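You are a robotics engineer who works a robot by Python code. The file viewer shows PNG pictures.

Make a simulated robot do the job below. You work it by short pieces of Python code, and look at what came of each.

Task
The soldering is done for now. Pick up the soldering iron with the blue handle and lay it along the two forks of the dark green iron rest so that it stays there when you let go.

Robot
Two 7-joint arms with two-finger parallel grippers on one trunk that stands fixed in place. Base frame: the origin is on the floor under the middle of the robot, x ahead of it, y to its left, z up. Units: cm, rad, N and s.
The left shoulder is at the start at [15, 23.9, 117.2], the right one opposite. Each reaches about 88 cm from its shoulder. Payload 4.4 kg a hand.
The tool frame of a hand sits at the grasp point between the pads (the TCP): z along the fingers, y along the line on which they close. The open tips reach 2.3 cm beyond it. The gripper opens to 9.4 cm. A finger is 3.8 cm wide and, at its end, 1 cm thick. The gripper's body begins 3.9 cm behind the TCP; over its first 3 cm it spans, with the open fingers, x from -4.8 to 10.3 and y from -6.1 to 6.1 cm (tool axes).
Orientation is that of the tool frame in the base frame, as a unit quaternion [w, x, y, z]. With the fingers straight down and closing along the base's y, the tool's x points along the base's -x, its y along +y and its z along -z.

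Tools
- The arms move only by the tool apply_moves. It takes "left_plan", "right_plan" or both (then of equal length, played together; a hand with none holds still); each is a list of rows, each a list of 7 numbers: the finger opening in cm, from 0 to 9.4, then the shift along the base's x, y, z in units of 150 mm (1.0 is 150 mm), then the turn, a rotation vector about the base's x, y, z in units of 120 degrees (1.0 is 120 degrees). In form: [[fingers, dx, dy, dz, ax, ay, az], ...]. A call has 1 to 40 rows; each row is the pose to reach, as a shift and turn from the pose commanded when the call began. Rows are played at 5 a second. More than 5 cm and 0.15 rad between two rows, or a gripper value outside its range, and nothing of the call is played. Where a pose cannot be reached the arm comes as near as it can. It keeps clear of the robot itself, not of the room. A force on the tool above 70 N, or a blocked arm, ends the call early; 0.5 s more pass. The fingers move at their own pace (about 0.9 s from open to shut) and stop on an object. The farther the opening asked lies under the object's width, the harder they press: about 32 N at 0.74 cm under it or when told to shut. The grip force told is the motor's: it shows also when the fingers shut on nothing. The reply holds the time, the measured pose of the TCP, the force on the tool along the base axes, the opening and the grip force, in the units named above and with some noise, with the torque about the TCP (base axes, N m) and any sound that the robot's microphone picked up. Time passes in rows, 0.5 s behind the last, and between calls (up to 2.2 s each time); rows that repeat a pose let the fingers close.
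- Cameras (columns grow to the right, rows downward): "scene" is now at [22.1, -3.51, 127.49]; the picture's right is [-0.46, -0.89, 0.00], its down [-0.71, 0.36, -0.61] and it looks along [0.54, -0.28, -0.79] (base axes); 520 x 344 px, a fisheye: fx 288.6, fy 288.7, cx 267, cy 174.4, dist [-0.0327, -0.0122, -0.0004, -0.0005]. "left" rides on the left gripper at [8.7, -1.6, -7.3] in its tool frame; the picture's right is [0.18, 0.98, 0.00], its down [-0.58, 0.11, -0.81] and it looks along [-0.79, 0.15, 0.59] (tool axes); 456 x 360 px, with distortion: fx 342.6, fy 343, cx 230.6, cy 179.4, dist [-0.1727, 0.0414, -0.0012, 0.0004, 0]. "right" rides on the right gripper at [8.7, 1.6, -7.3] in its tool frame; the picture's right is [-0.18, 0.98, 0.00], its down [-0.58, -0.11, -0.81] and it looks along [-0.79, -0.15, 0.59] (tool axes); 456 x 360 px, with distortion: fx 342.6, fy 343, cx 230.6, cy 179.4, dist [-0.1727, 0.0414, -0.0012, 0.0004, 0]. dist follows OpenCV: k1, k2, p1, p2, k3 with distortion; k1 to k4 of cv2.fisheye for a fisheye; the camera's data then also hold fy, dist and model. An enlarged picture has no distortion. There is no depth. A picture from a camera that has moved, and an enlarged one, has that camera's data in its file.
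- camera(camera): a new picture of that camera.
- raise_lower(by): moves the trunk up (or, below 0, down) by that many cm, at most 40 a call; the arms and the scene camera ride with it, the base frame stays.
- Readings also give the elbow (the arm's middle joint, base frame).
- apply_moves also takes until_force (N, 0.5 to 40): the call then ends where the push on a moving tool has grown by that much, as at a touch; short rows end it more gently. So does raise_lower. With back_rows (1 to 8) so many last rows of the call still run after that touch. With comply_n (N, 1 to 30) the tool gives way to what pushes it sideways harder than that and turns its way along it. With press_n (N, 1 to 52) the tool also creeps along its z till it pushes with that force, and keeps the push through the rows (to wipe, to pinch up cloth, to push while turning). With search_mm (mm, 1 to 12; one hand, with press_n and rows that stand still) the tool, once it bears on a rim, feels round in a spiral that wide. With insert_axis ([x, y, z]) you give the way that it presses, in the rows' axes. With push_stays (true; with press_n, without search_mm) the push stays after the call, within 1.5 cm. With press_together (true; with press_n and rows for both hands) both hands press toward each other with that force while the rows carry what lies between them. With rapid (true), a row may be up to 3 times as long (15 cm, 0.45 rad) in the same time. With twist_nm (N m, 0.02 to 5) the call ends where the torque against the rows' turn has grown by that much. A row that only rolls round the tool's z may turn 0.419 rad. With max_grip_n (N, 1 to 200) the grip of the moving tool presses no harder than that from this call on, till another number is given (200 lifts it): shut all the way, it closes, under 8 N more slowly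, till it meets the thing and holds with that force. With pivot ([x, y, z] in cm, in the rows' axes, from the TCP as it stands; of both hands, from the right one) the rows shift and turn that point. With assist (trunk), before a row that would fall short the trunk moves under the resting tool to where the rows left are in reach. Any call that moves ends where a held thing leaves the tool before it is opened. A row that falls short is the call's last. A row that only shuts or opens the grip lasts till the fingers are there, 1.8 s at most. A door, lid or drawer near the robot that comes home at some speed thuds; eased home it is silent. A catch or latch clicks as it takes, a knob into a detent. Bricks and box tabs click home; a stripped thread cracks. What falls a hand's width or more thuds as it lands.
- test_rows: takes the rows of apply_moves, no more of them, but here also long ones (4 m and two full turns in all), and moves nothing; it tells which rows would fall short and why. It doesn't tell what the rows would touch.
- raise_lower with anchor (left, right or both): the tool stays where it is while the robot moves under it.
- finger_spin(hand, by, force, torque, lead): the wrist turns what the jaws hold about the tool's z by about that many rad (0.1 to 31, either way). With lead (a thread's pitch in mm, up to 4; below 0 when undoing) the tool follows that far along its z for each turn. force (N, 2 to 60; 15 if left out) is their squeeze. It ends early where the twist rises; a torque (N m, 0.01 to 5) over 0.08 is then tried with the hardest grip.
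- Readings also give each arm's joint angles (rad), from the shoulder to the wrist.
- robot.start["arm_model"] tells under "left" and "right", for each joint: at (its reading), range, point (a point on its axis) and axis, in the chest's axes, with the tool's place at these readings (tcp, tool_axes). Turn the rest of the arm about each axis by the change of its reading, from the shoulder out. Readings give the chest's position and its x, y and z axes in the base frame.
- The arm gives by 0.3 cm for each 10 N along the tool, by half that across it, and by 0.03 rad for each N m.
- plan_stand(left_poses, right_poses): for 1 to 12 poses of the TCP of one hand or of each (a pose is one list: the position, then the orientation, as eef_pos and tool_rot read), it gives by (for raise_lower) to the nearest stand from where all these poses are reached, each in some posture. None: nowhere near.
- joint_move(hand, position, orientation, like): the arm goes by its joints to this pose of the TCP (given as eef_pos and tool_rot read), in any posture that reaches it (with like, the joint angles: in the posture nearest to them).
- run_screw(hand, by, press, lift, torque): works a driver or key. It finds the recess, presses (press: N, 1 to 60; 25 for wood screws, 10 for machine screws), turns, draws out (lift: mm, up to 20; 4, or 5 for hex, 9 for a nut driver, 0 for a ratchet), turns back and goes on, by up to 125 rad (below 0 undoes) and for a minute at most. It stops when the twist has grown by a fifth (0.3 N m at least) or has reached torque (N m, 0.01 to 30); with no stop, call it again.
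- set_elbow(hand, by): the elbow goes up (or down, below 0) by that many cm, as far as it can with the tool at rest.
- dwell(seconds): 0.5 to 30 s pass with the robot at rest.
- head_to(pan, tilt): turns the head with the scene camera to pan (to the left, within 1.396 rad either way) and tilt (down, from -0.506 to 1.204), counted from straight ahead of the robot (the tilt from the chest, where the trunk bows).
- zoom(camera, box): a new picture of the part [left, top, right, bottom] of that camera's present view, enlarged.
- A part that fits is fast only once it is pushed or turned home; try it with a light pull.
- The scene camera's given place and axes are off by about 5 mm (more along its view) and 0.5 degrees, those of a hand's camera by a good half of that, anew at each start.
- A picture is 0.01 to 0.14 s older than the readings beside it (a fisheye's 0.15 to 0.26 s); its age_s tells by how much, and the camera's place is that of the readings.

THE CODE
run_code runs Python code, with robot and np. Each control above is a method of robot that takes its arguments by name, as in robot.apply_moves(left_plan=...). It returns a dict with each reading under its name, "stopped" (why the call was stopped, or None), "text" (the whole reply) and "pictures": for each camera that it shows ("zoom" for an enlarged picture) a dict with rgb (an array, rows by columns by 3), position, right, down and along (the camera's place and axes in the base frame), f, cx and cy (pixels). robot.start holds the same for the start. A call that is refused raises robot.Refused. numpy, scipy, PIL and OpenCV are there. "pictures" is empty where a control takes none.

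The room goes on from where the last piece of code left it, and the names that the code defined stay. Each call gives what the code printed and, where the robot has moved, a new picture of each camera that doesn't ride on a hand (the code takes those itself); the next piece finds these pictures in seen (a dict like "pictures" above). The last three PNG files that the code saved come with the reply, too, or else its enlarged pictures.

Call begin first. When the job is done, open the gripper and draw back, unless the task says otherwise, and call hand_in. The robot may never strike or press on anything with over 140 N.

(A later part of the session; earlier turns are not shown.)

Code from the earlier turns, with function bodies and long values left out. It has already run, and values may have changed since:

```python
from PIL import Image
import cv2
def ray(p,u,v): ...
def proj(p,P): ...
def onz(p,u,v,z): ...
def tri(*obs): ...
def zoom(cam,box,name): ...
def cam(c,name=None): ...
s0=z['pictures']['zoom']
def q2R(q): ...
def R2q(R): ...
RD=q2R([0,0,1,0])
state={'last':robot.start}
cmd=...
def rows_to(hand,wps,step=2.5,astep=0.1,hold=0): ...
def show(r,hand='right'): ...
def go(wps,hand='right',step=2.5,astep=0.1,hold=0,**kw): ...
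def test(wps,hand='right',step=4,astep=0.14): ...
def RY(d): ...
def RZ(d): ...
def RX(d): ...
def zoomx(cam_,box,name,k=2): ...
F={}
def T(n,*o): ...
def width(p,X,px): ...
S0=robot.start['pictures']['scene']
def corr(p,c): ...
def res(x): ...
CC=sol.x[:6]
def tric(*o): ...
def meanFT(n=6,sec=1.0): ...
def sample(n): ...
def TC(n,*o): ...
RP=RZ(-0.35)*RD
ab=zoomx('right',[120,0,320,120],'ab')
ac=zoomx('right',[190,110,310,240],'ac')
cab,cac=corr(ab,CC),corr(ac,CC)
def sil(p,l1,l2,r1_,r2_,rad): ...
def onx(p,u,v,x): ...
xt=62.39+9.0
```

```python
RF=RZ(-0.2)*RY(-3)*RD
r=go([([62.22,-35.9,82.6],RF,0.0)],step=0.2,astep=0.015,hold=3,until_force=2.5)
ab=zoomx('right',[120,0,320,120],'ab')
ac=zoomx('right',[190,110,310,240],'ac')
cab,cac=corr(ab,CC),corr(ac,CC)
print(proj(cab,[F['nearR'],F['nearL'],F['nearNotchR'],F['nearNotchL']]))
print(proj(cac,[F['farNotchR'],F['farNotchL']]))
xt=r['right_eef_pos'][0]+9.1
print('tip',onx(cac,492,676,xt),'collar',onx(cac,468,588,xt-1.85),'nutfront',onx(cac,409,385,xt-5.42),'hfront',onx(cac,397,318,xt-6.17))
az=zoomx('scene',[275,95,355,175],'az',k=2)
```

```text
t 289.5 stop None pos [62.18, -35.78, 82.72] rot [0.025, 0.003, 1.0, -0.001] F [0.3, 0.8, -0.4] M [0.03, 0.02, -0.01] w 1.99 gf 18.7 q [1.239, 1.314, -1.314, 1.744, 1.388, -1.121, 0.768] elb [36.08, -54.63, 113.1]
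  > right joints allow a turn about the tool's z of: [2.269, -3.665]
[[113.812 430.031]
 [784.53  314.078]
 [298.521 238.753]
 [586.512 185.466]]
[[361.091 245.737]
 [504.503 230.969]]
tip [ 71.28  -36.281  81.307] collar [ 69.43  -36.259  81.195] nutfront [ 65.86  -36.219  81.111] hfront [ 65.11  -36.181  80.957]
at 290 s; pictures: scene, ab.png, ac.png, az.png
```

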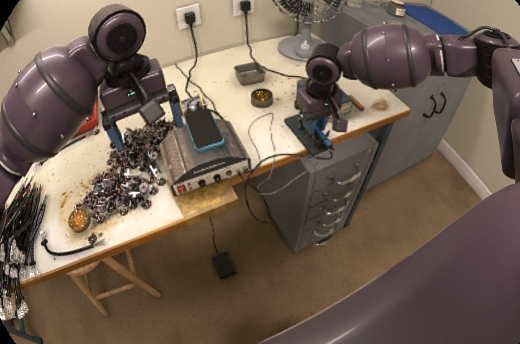

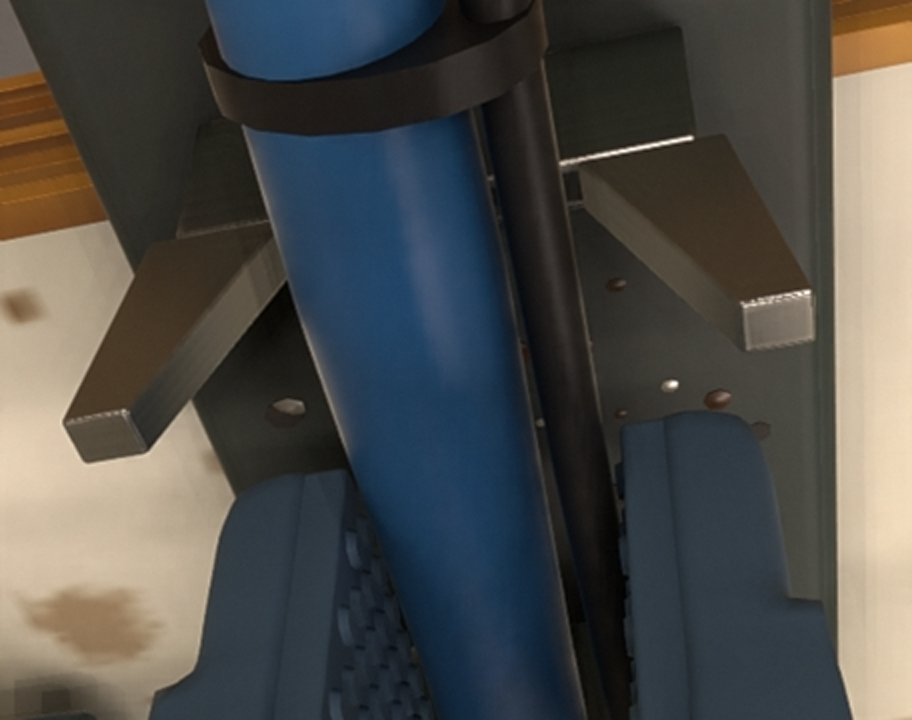

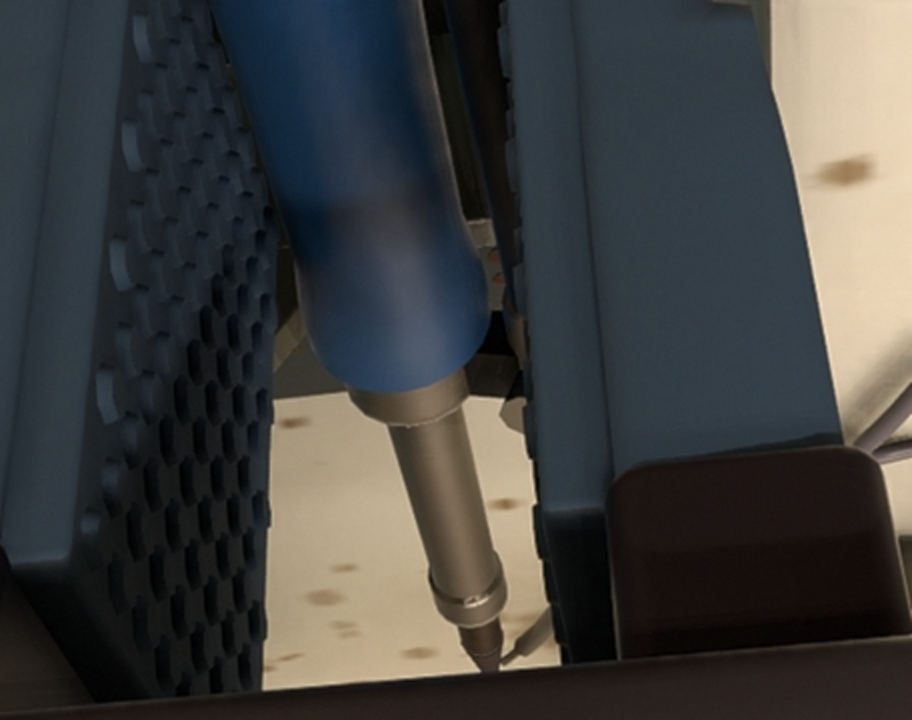

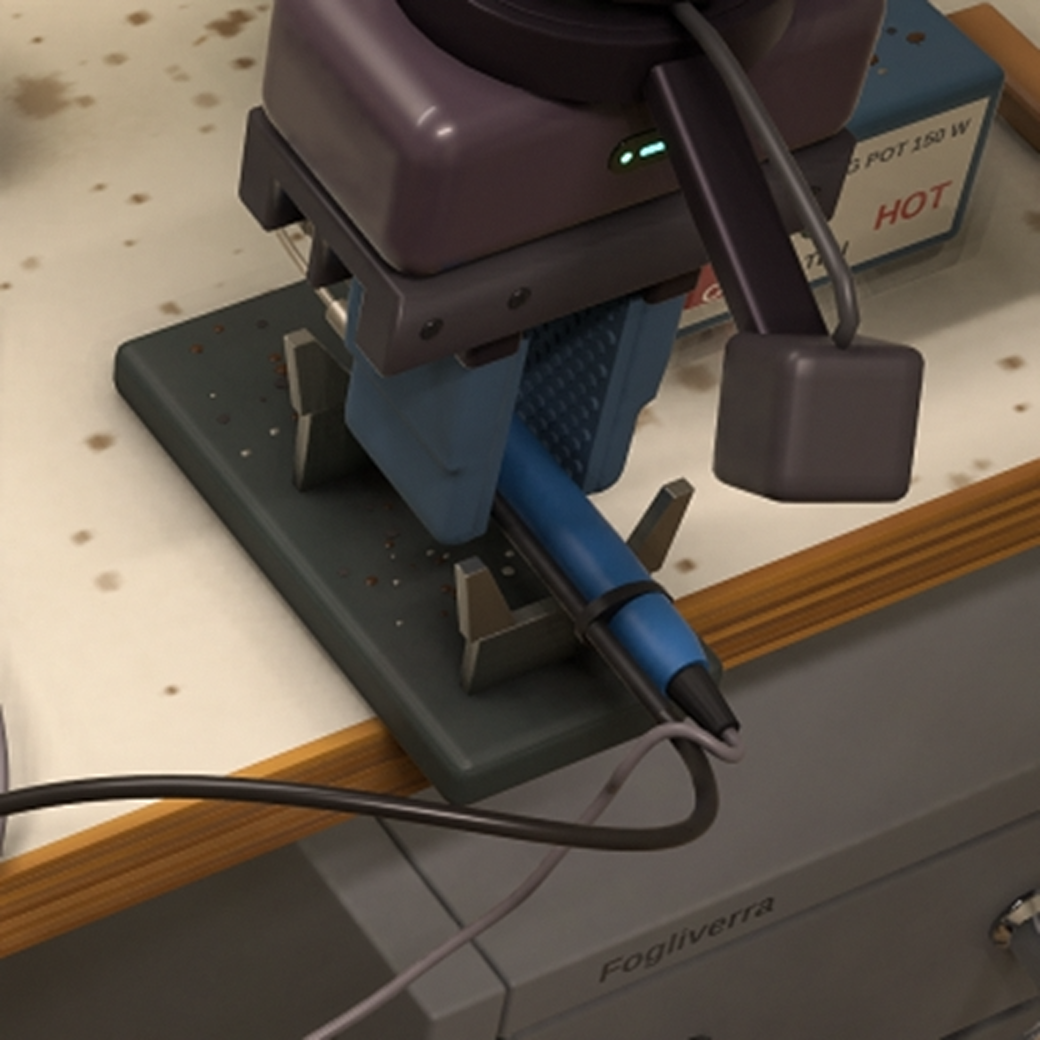

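```python
r=go([([62.37,-35.9,82.45],RF,0.0),([62.37,-35.9,81.6],RF,0.0)],step=0.05,hold=2,until_force=1.8)
r=robot.dwell(seconds=2); print(r['right_mean force'],r['right_moment'],r['right_eef_pos'])
ab=zoomx('right',[120,0,320,120],'ab')
ac=zoomx('right',[190,110,310,240],'ac')
cab,cac=corr(ab,CC),corr(ac,CC)
xt=r['right_eef_pos'][0]+9.1
print('tip',onx(cac,492,676,xt),'collar',onx(cac,468,588,xt-1.85),'nutfront',onx(cac,409,385,xt-5.42),'hfront',onx(cac,397,318,xt-6.17))
az=zoomx('scene',[275,95,355,175],'az',k=2)
```

```text
** resync
t 293.6 stop stopped in row 18 (right hand): the force on the tool changed by as much as was asked; the commanded pose now lies on the row's line, as far along as the tool got pos [62.38, -35.83, 82.15] rot [0.025, 0.003, 1.0, -0.001] F [-0.2, -0.9, 0.1] M [0.01, 0.01, -0.01] w 1.99 gf 18.6 q [1.232, 1.302, -1.316, 1.726, 1.382, -1.114, 0.763] elb [36.17, -54.6, 112.56]
  > right joints allow a turn about the tool's z of: [2.269, -3.665]
  > stopped in row 18 (right hand): the force on the tool changed by as much as was asked; the commanded pose now lies on the row's line, as far along as the tool got
[-0.36, -0.46, 0.16] [0.02, -0.02, -0.02] [62.38, -35.83, 82.15]
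tip [ 71.48  -36.243  80.712] collar [ 69.63  -36.221  80.601] nutfront [ 66.06  -36.182  80.522] hfront [ 65.31  -36.143  80.369]
at 296 s; pictures: scene, ab.png, ac.png, az.png
```

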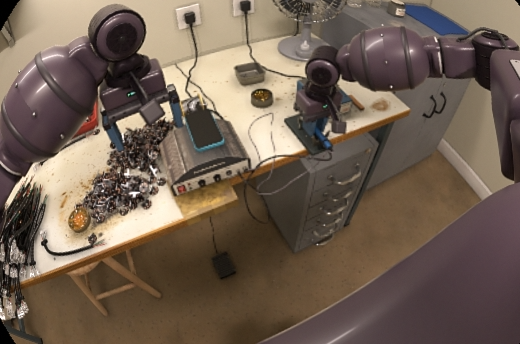

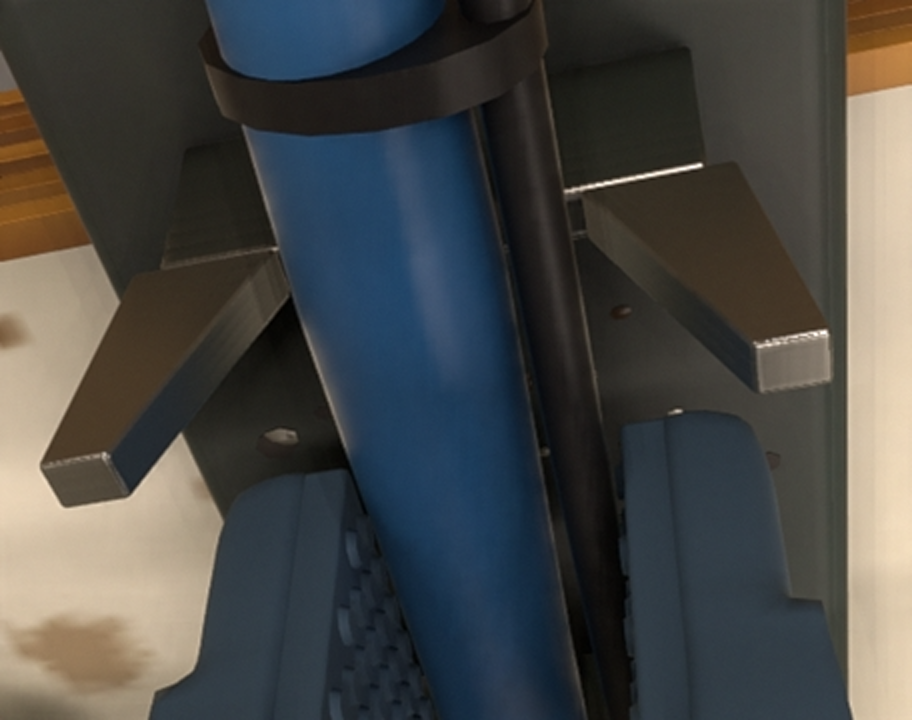

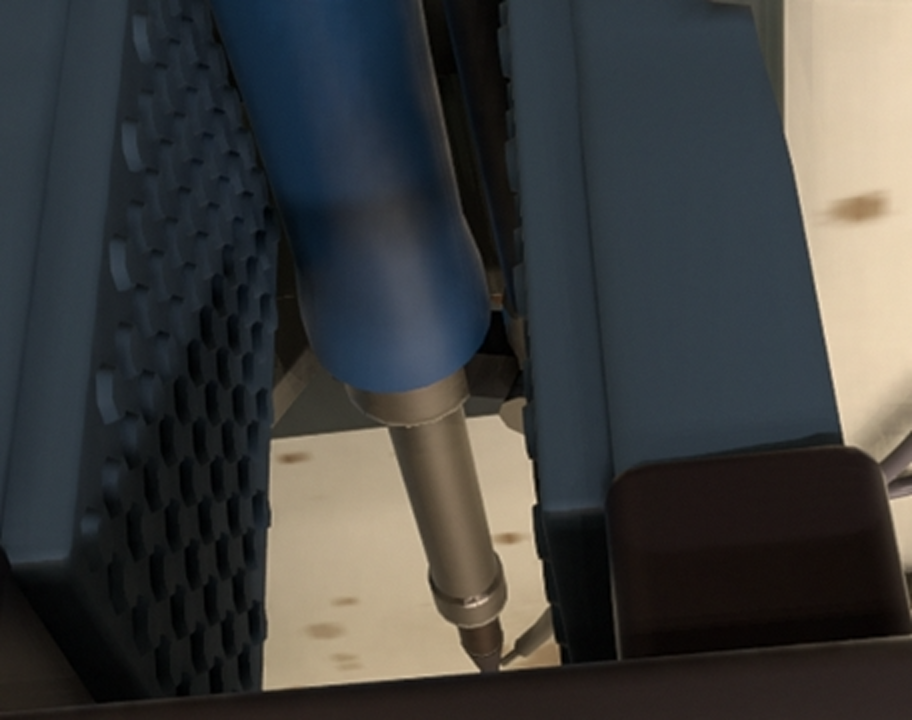

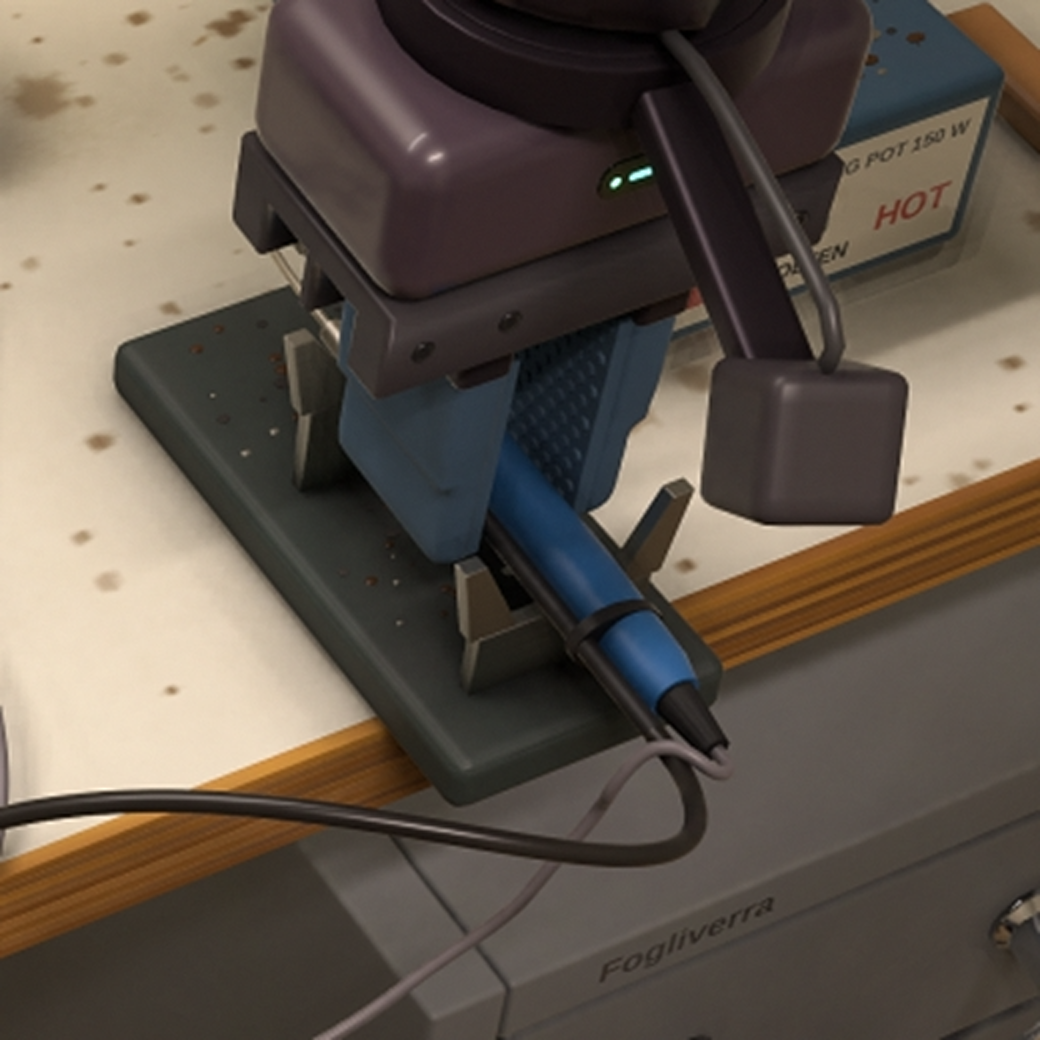

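```python
p=cmd['right'][0].copy(); cmd['right'][1]=RF
r=go([(p+[0,-0.14,0.03],RF,0.0),(p+[0,-0.14,-0.35],RF,0.0)],step=0.03,hold=2,until_force=1.8)
r=robot.dwell(seconds=3); print(r['right_mean force'],r['right_moment'],r['right_eef_pos'])
Ms=[robot.dwell(seconds=0.5)['right_moment'] for i in range(12)]; print(np.mean(Ms,0))
ab=zoomx('right',[120,0,320,120],'ab')
ac=zoomx('right',[190,110,310,240],'ac')
cab,cac=corr(ab,CC),corr(ac,CC)
xt=r['right_eef_pos'][0]+9.1
print('tip',onx(cac,492,676,xt),'collar',onx(cac,468,588,xt-1.85),'nutfront',onx(cac,409,385,xt-5.42),'hfront',onx(cac,397,318,xt-6.17))
```

```text
** resync
t 296.8 stop stopped in row 3 (right hand): the force on the tool changed by as much as was asked; the commanded pose now lies on the row's line, as far along as the tool got pos [62.41, -35.9, 81.95] rot [0.025, 0.003, 1.0, 0.0] F [0.2, 0.5, 0.3] M [0.0, 0.02, 0.02] w 1.99 gf 18.4 q [1.23, 1.304, -1.316, 1.728, 1.382, -1.112, 0.761] elb [35.97, -54.62, 112.66]
  > right joints allow a turn about the tool's z of: [2.269, -3.665]
  > stopped in row 3 (right hand): the force on the tool changed by as much as was asked; the commanded pose now lies on the row's line, as far along as the tool got
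[-0.04, 0.01, -0.27] [0.01, -0.03, 0.02] [62.41, -35.9, 81.95]
[-0.     0.009  0.004]
tip [ 71.51  -36.434  80.553] collar [ 69.66  -36.41   80.436] nutfront [ 66.09  -36.368  80.339] hfront [ 65.34  -36.329  80.179]
at 306 s; pictures: scene, ab.png, ac.png
```

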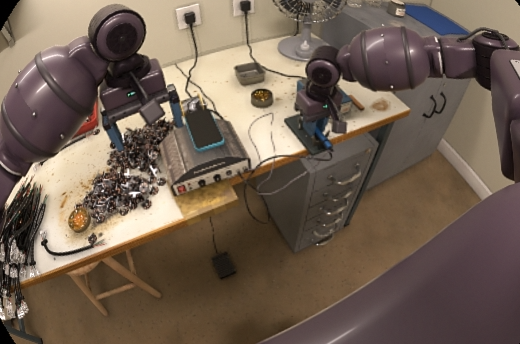

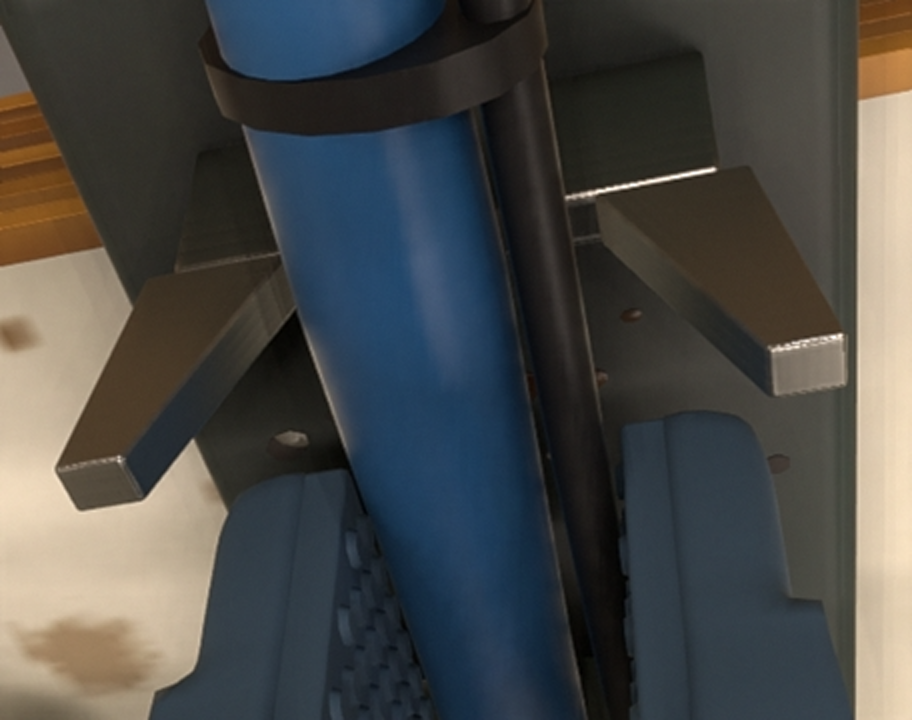

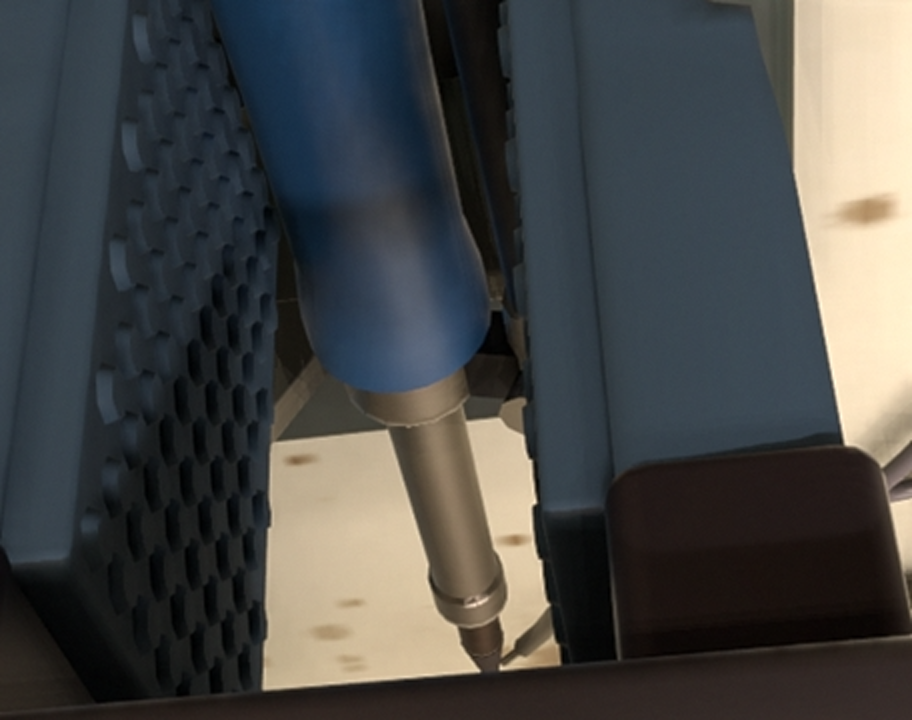

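```python
r=go([(None,None,2.45)],hold=6)
r=robot.dwell(seconds=2); print(r['right_mean force'],r['right_moment'])
ad=cam('right','ad')
az=zoomx('scene',[275,95,355,175],'az',k=2)
```

```text
t 307.9 stop None pos [62.39, -35.89, 81.95] rot [0.029, 0.004, 1.0, -0.003] F [-0.2, -0.9, 0.5] M [0.01, 0.0, 0.03] w 2.48 gf 0.0 q [1.23, 1.306, -1.316, 1.733, 1.372, -1.11, 0.77] elb [35.97, -54.62, 112.66]
  > right joints allow a turn about the tool's z of: [2.269, -3.665]
[-0.01, -0.13, 0.11] [0.01, 0.0, -0.03]
at 310 s; pictures: scene, ad.png, az.png
```

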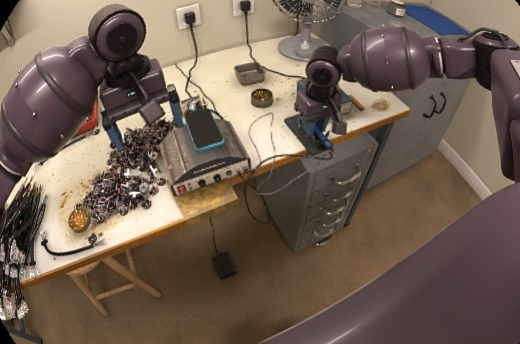

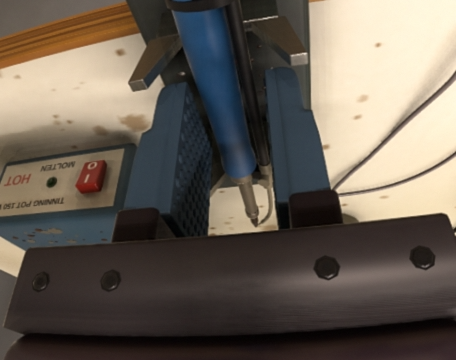

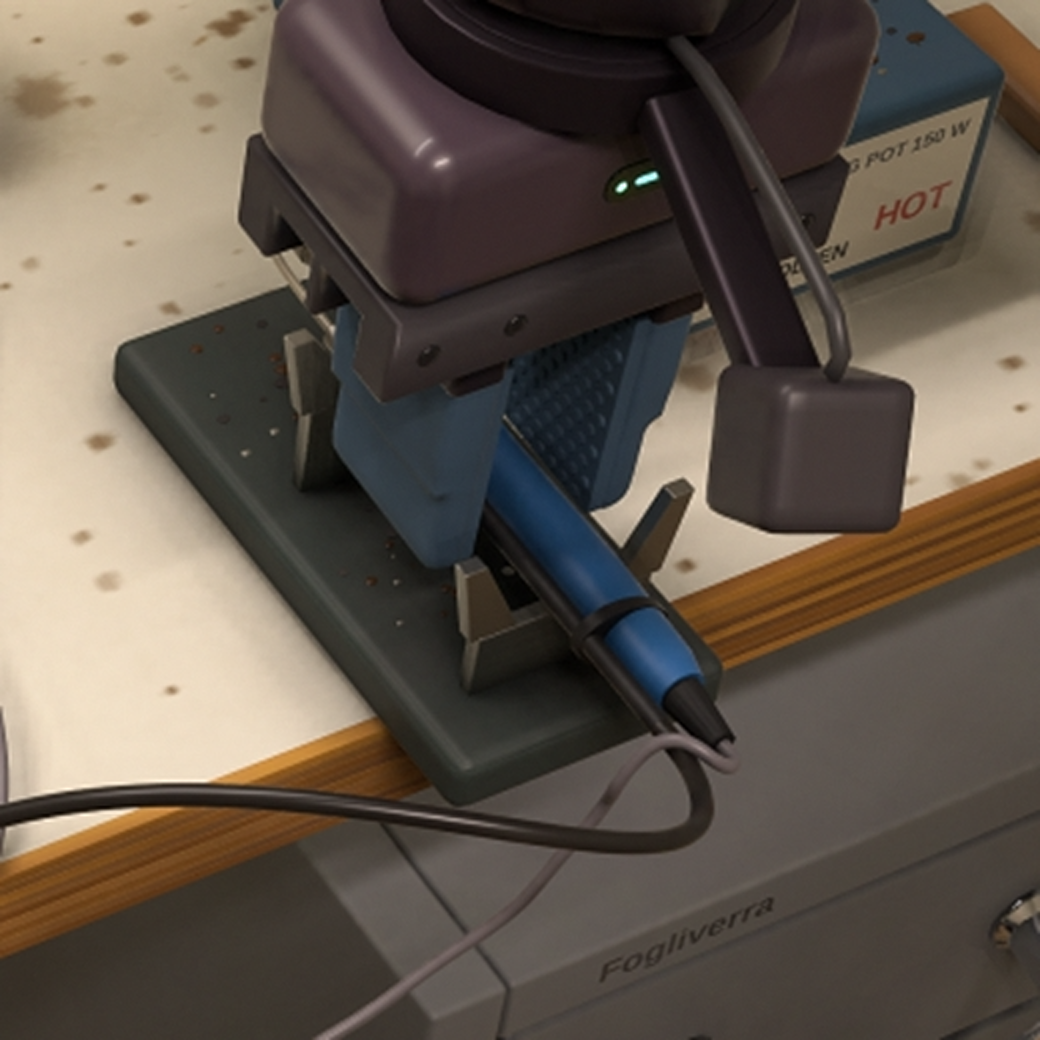

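```python
r=go([(None,None,4.4)],hold=4)
p=cmd['right'][0].copy()
r=go([(p+[0,0,4],None,4.4)],step=0.4,hold=2,until_force=3)
r=go([(p+[0,0,11],RD,4.4),([63,-36,96],RY(34)*RD,9.4)],step=1.5,hold=3)
ae=cam('right','ae')
af=zoomx('right',[140,0,330,230],'af')
az=zoomx('scene',[275,95,355,175],'az',k=2)
```

```text
t 311.5 stop None pos [62.39, -35.89, 81.95] rot [0.029, 0.004, 1.0, -0.003] F [-0.6, -0.6, 0.0] M [0.01, 0.0, -0.01] w 4.38 gf 0.2 q [1.23, 1.306, -1.316, 1.733, 1.372, -1.11, 0.77] elb [35.97, -54.62, 112.66]
  > right joints allow a turn about the tool's z of: [2.269, -3.665]
t 314.1 stop None pos [62.39, -35.78, 86.05] rot [0.029, 0.004, 1.0, -0.003] F [0.2, 0.2, 0.6] M [-0.01, -0.02, -0.04] w 4.38 gf 0.0 q [1.267, 1.354, -1.281, 1.785, 1.414, -1.171, 0.77] elb [35.61, -55.09, 114.62]
  > right joints allow a turn about the tool's z of: [2.269, -3.665]
t 317.0 stop None pos [62.77, -35.81, 96.04] rot [-0.288, 0.001, 0.958, 0.001] F [0.2, -0.1, -0.7] M [-0.02, -0.02, -0.03] w 9.38 gf 0.1 q [1.47, 1.208, -1.281, 1.429, 1.895, -1.869, 0.564] elb [41.27, -51.04, 116.64]
  > right joints allow a turn about the tool's z of: [2.443, -3.491]
at 317 s; pictures: scene, ae.png, af.png, az.png
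```

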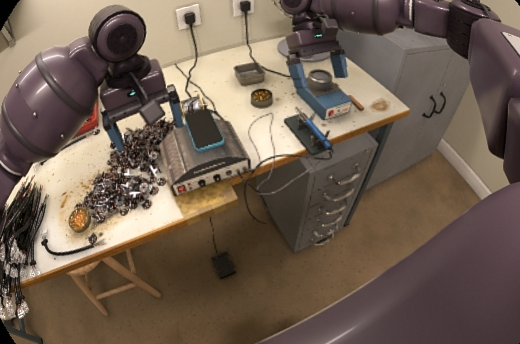

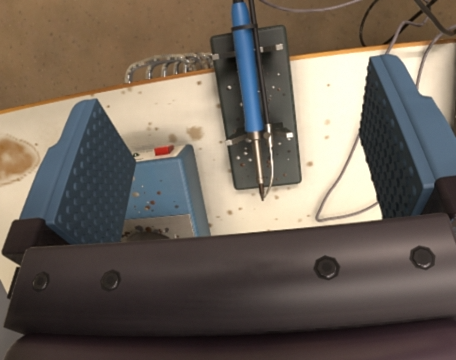

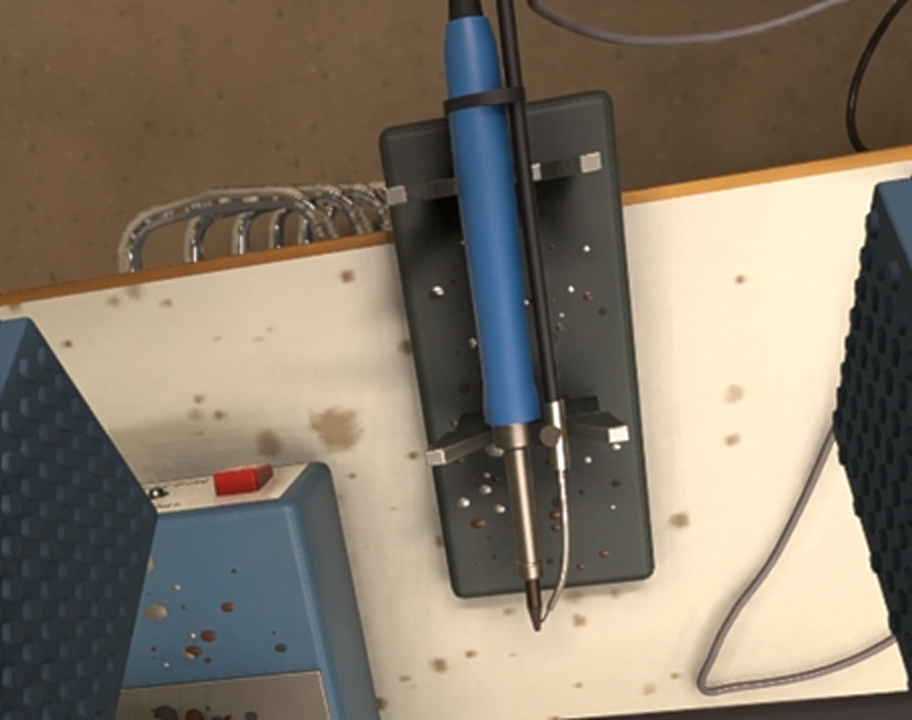

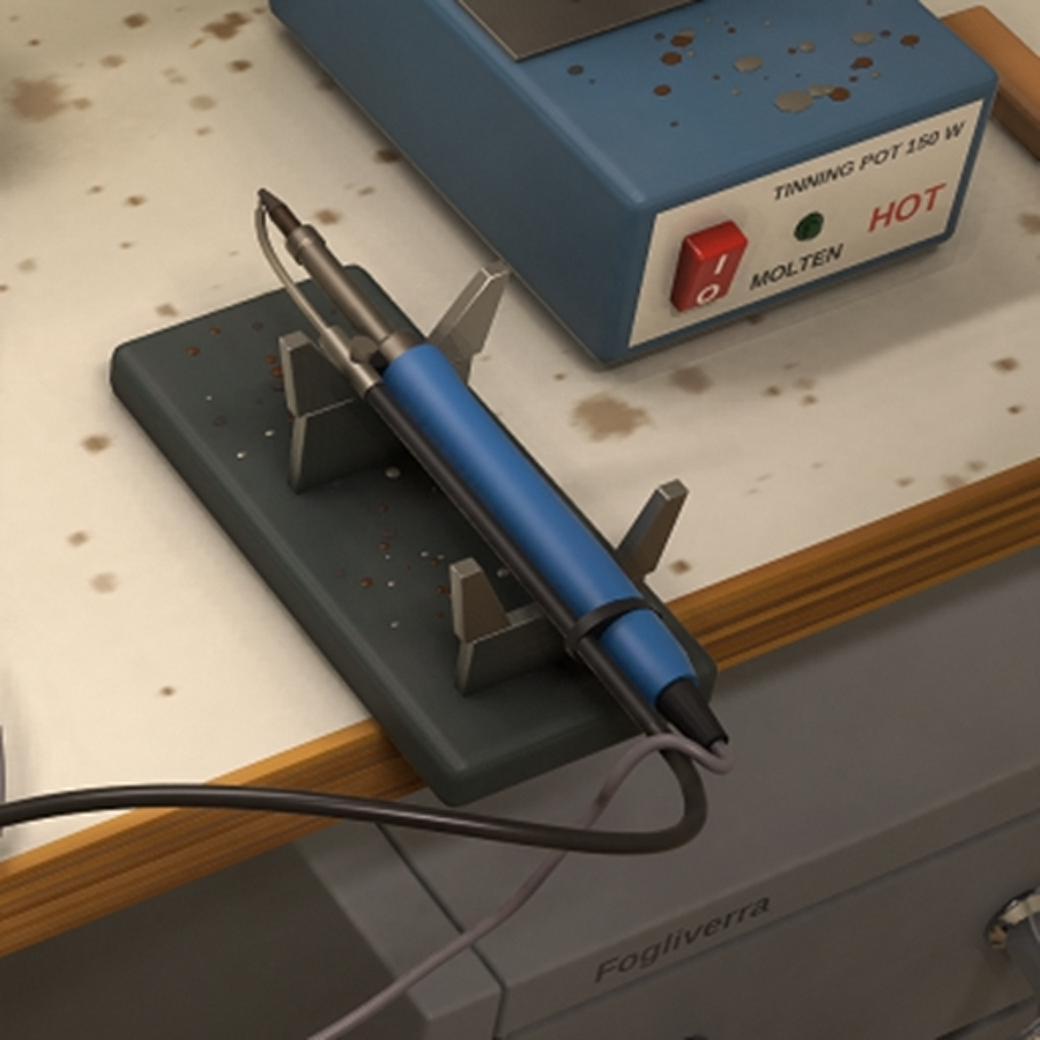

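```python
r=go([([55,-40,102],RD,9.4),([45.4,-44.5,109.7],RD,9.4)],step=2,hold=3)
c_1=robot.zoom(camera='scene',box=[275,95,355,175])['pictures']['zoom']
r=robot.dwell(seconds=20); print([l for l in r['text'].split('\n') if not l.startswith(('left_','right_'))])
c_2=robot.zoom(camera='scene',box=[275,95,355,175])['pictures']['zoom']
g1=cv2.cvtColor(c_1['rgb'],cv2.COLOR_RGB2GRAY); g2=cv2.cvtColor(c_2['rgb'],cv2.COLOR_RGB2GRAY)
pts=np.float32([[131,97],[195,180],[303,308],[345,352],[335,245],[232,284]]).reshape(-1,1,2)
n_,st,_=cv2.calcOpticalFlowPyrLK(g1,g2,pts,None); print('shift px',(n_-pts).reshape(-1,2))
Image.fromarray(np.hstack([c_1['rgb'],c_2['rgb']])).save('creep.png')
e=robot.zoom(camera='scene',box=[230,80,350,170])['pictures']['zoom']
Image.fromarray(np.hstack([s0['rgb'],e['rgb']])).save('cmp.png')
sc=robot.camera(camera='scene')['pictures']['scene']
Image.fromarray(cv2.resize(np.vstack([S0['rgb'][:260],sc['rgb'][:260]]),None,fx=2,fy=2,interpolation=cv2.INTER_CUBIC)).save('cmp2.png')
```

```text
t 320.4 stop None pos [45.41, -44.49, 109.77] rot [0.002, -0.001, 1.0, 0.001] F [-0.3, -1.3, -0.2] M [-0.02, 0.02, -0.01] w 9.38 gf 0.0 q [1.456, 2.079, -1.154, 2.225, 1.901, -1.395, 0.52] elb [13.72, -58.96, 130.89]
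  > right joints allow a turn about the tool's z of: [2.443, -3.491]
['time: 340.4', 'trunk travel left (down, up): [-17.4, 21.4]', 'chest position: [10.43, -0.09, 116.71]', 'chest axes: [[0.9579, 0.0, -0.2872], [0.0, 1.0, 0.0], [0.2872, 0.0, 0.9579]]', 'head pan, tilt: [-0.473, 0.916]']
shift px [[-0.069  0.247]
 [-0.119  0.158]
 [-0.21   0.042]
 [-0.26  -0.047]
 [-0.218  0.073]
 [-0.172  0.054]]
at 340 s; pictures: scene, creep.png, cmp.png, cmp2.png
```

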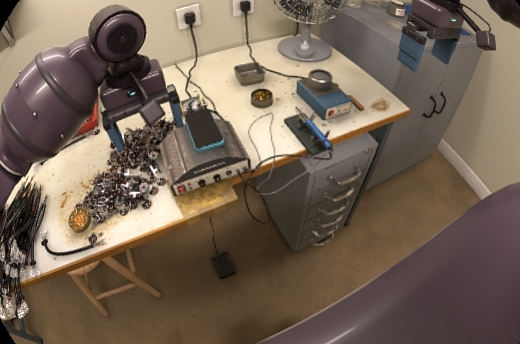

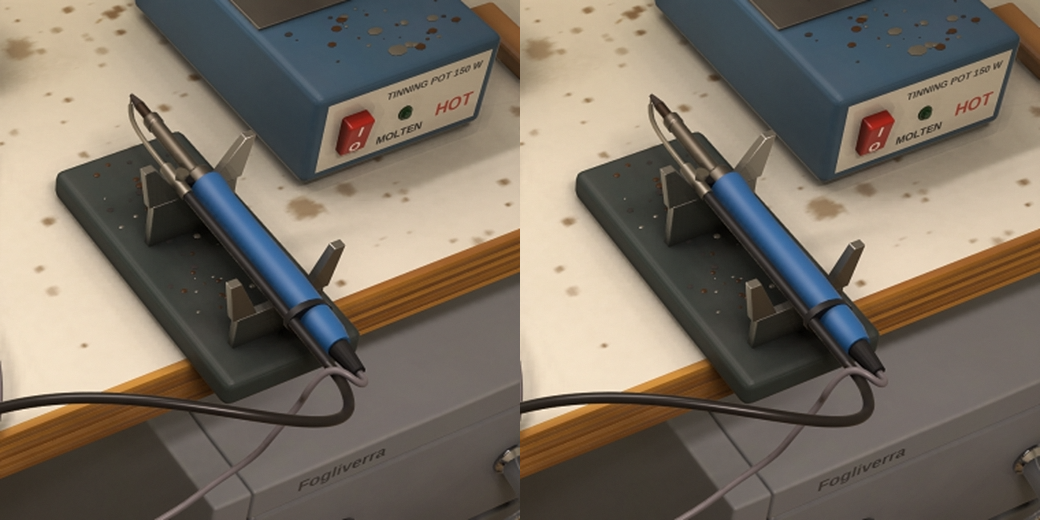

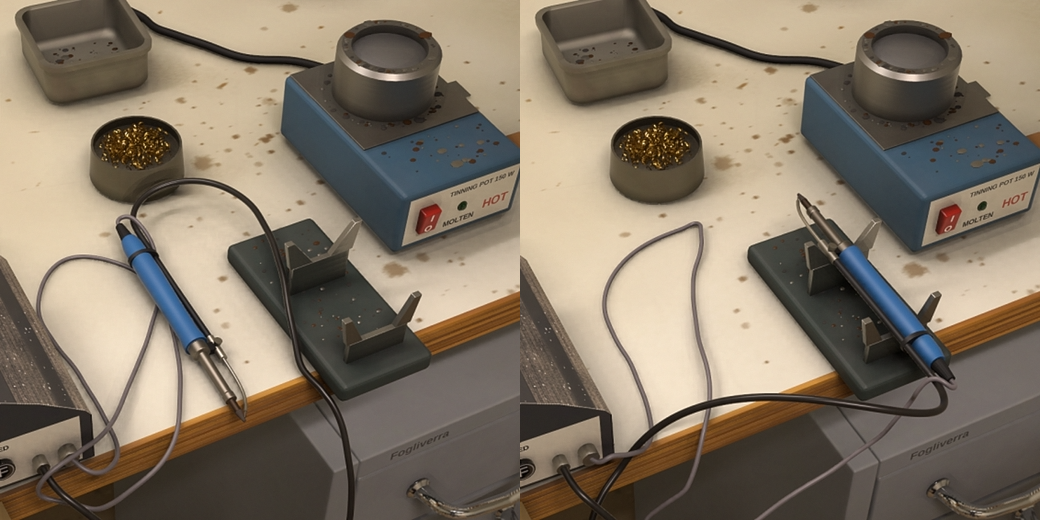

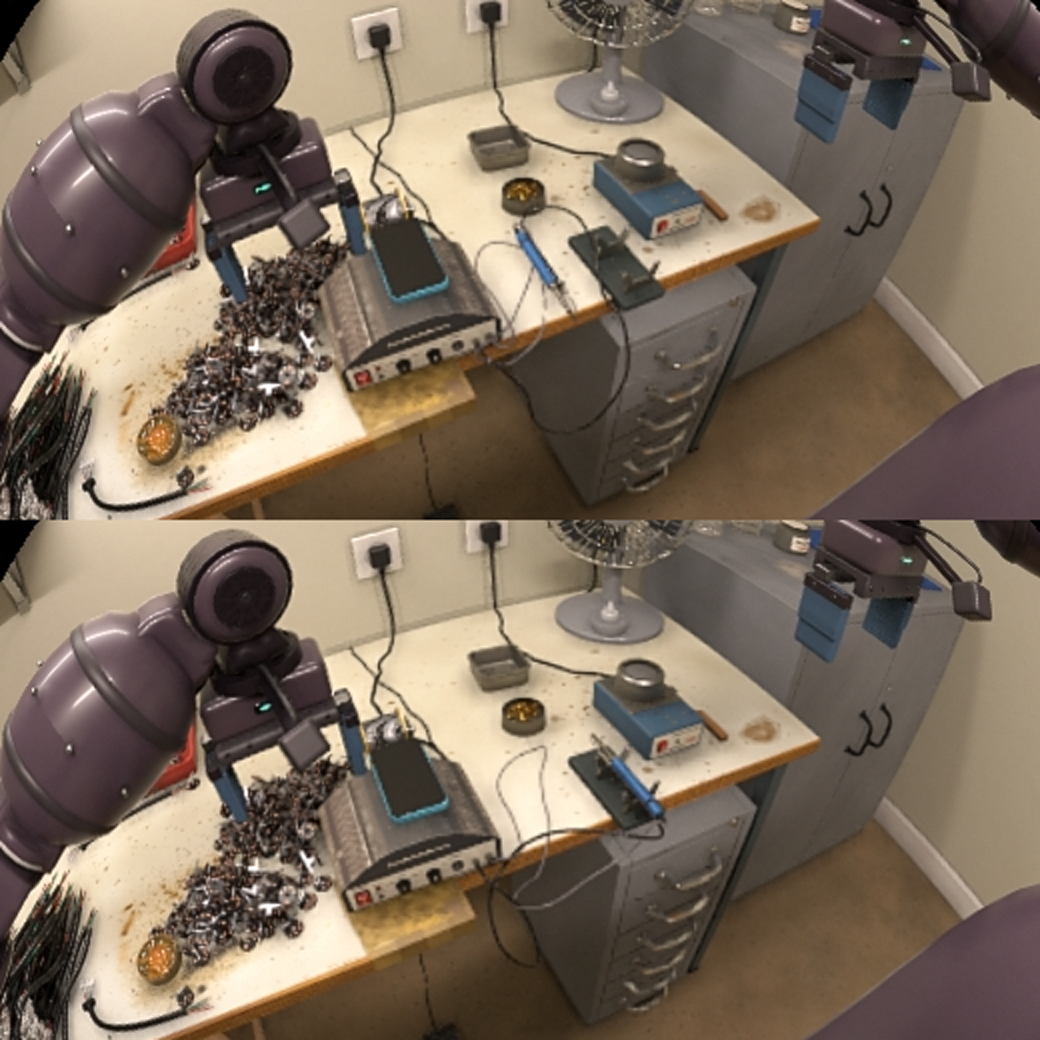

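Request:
hand_in()

```text
Handed in.
```

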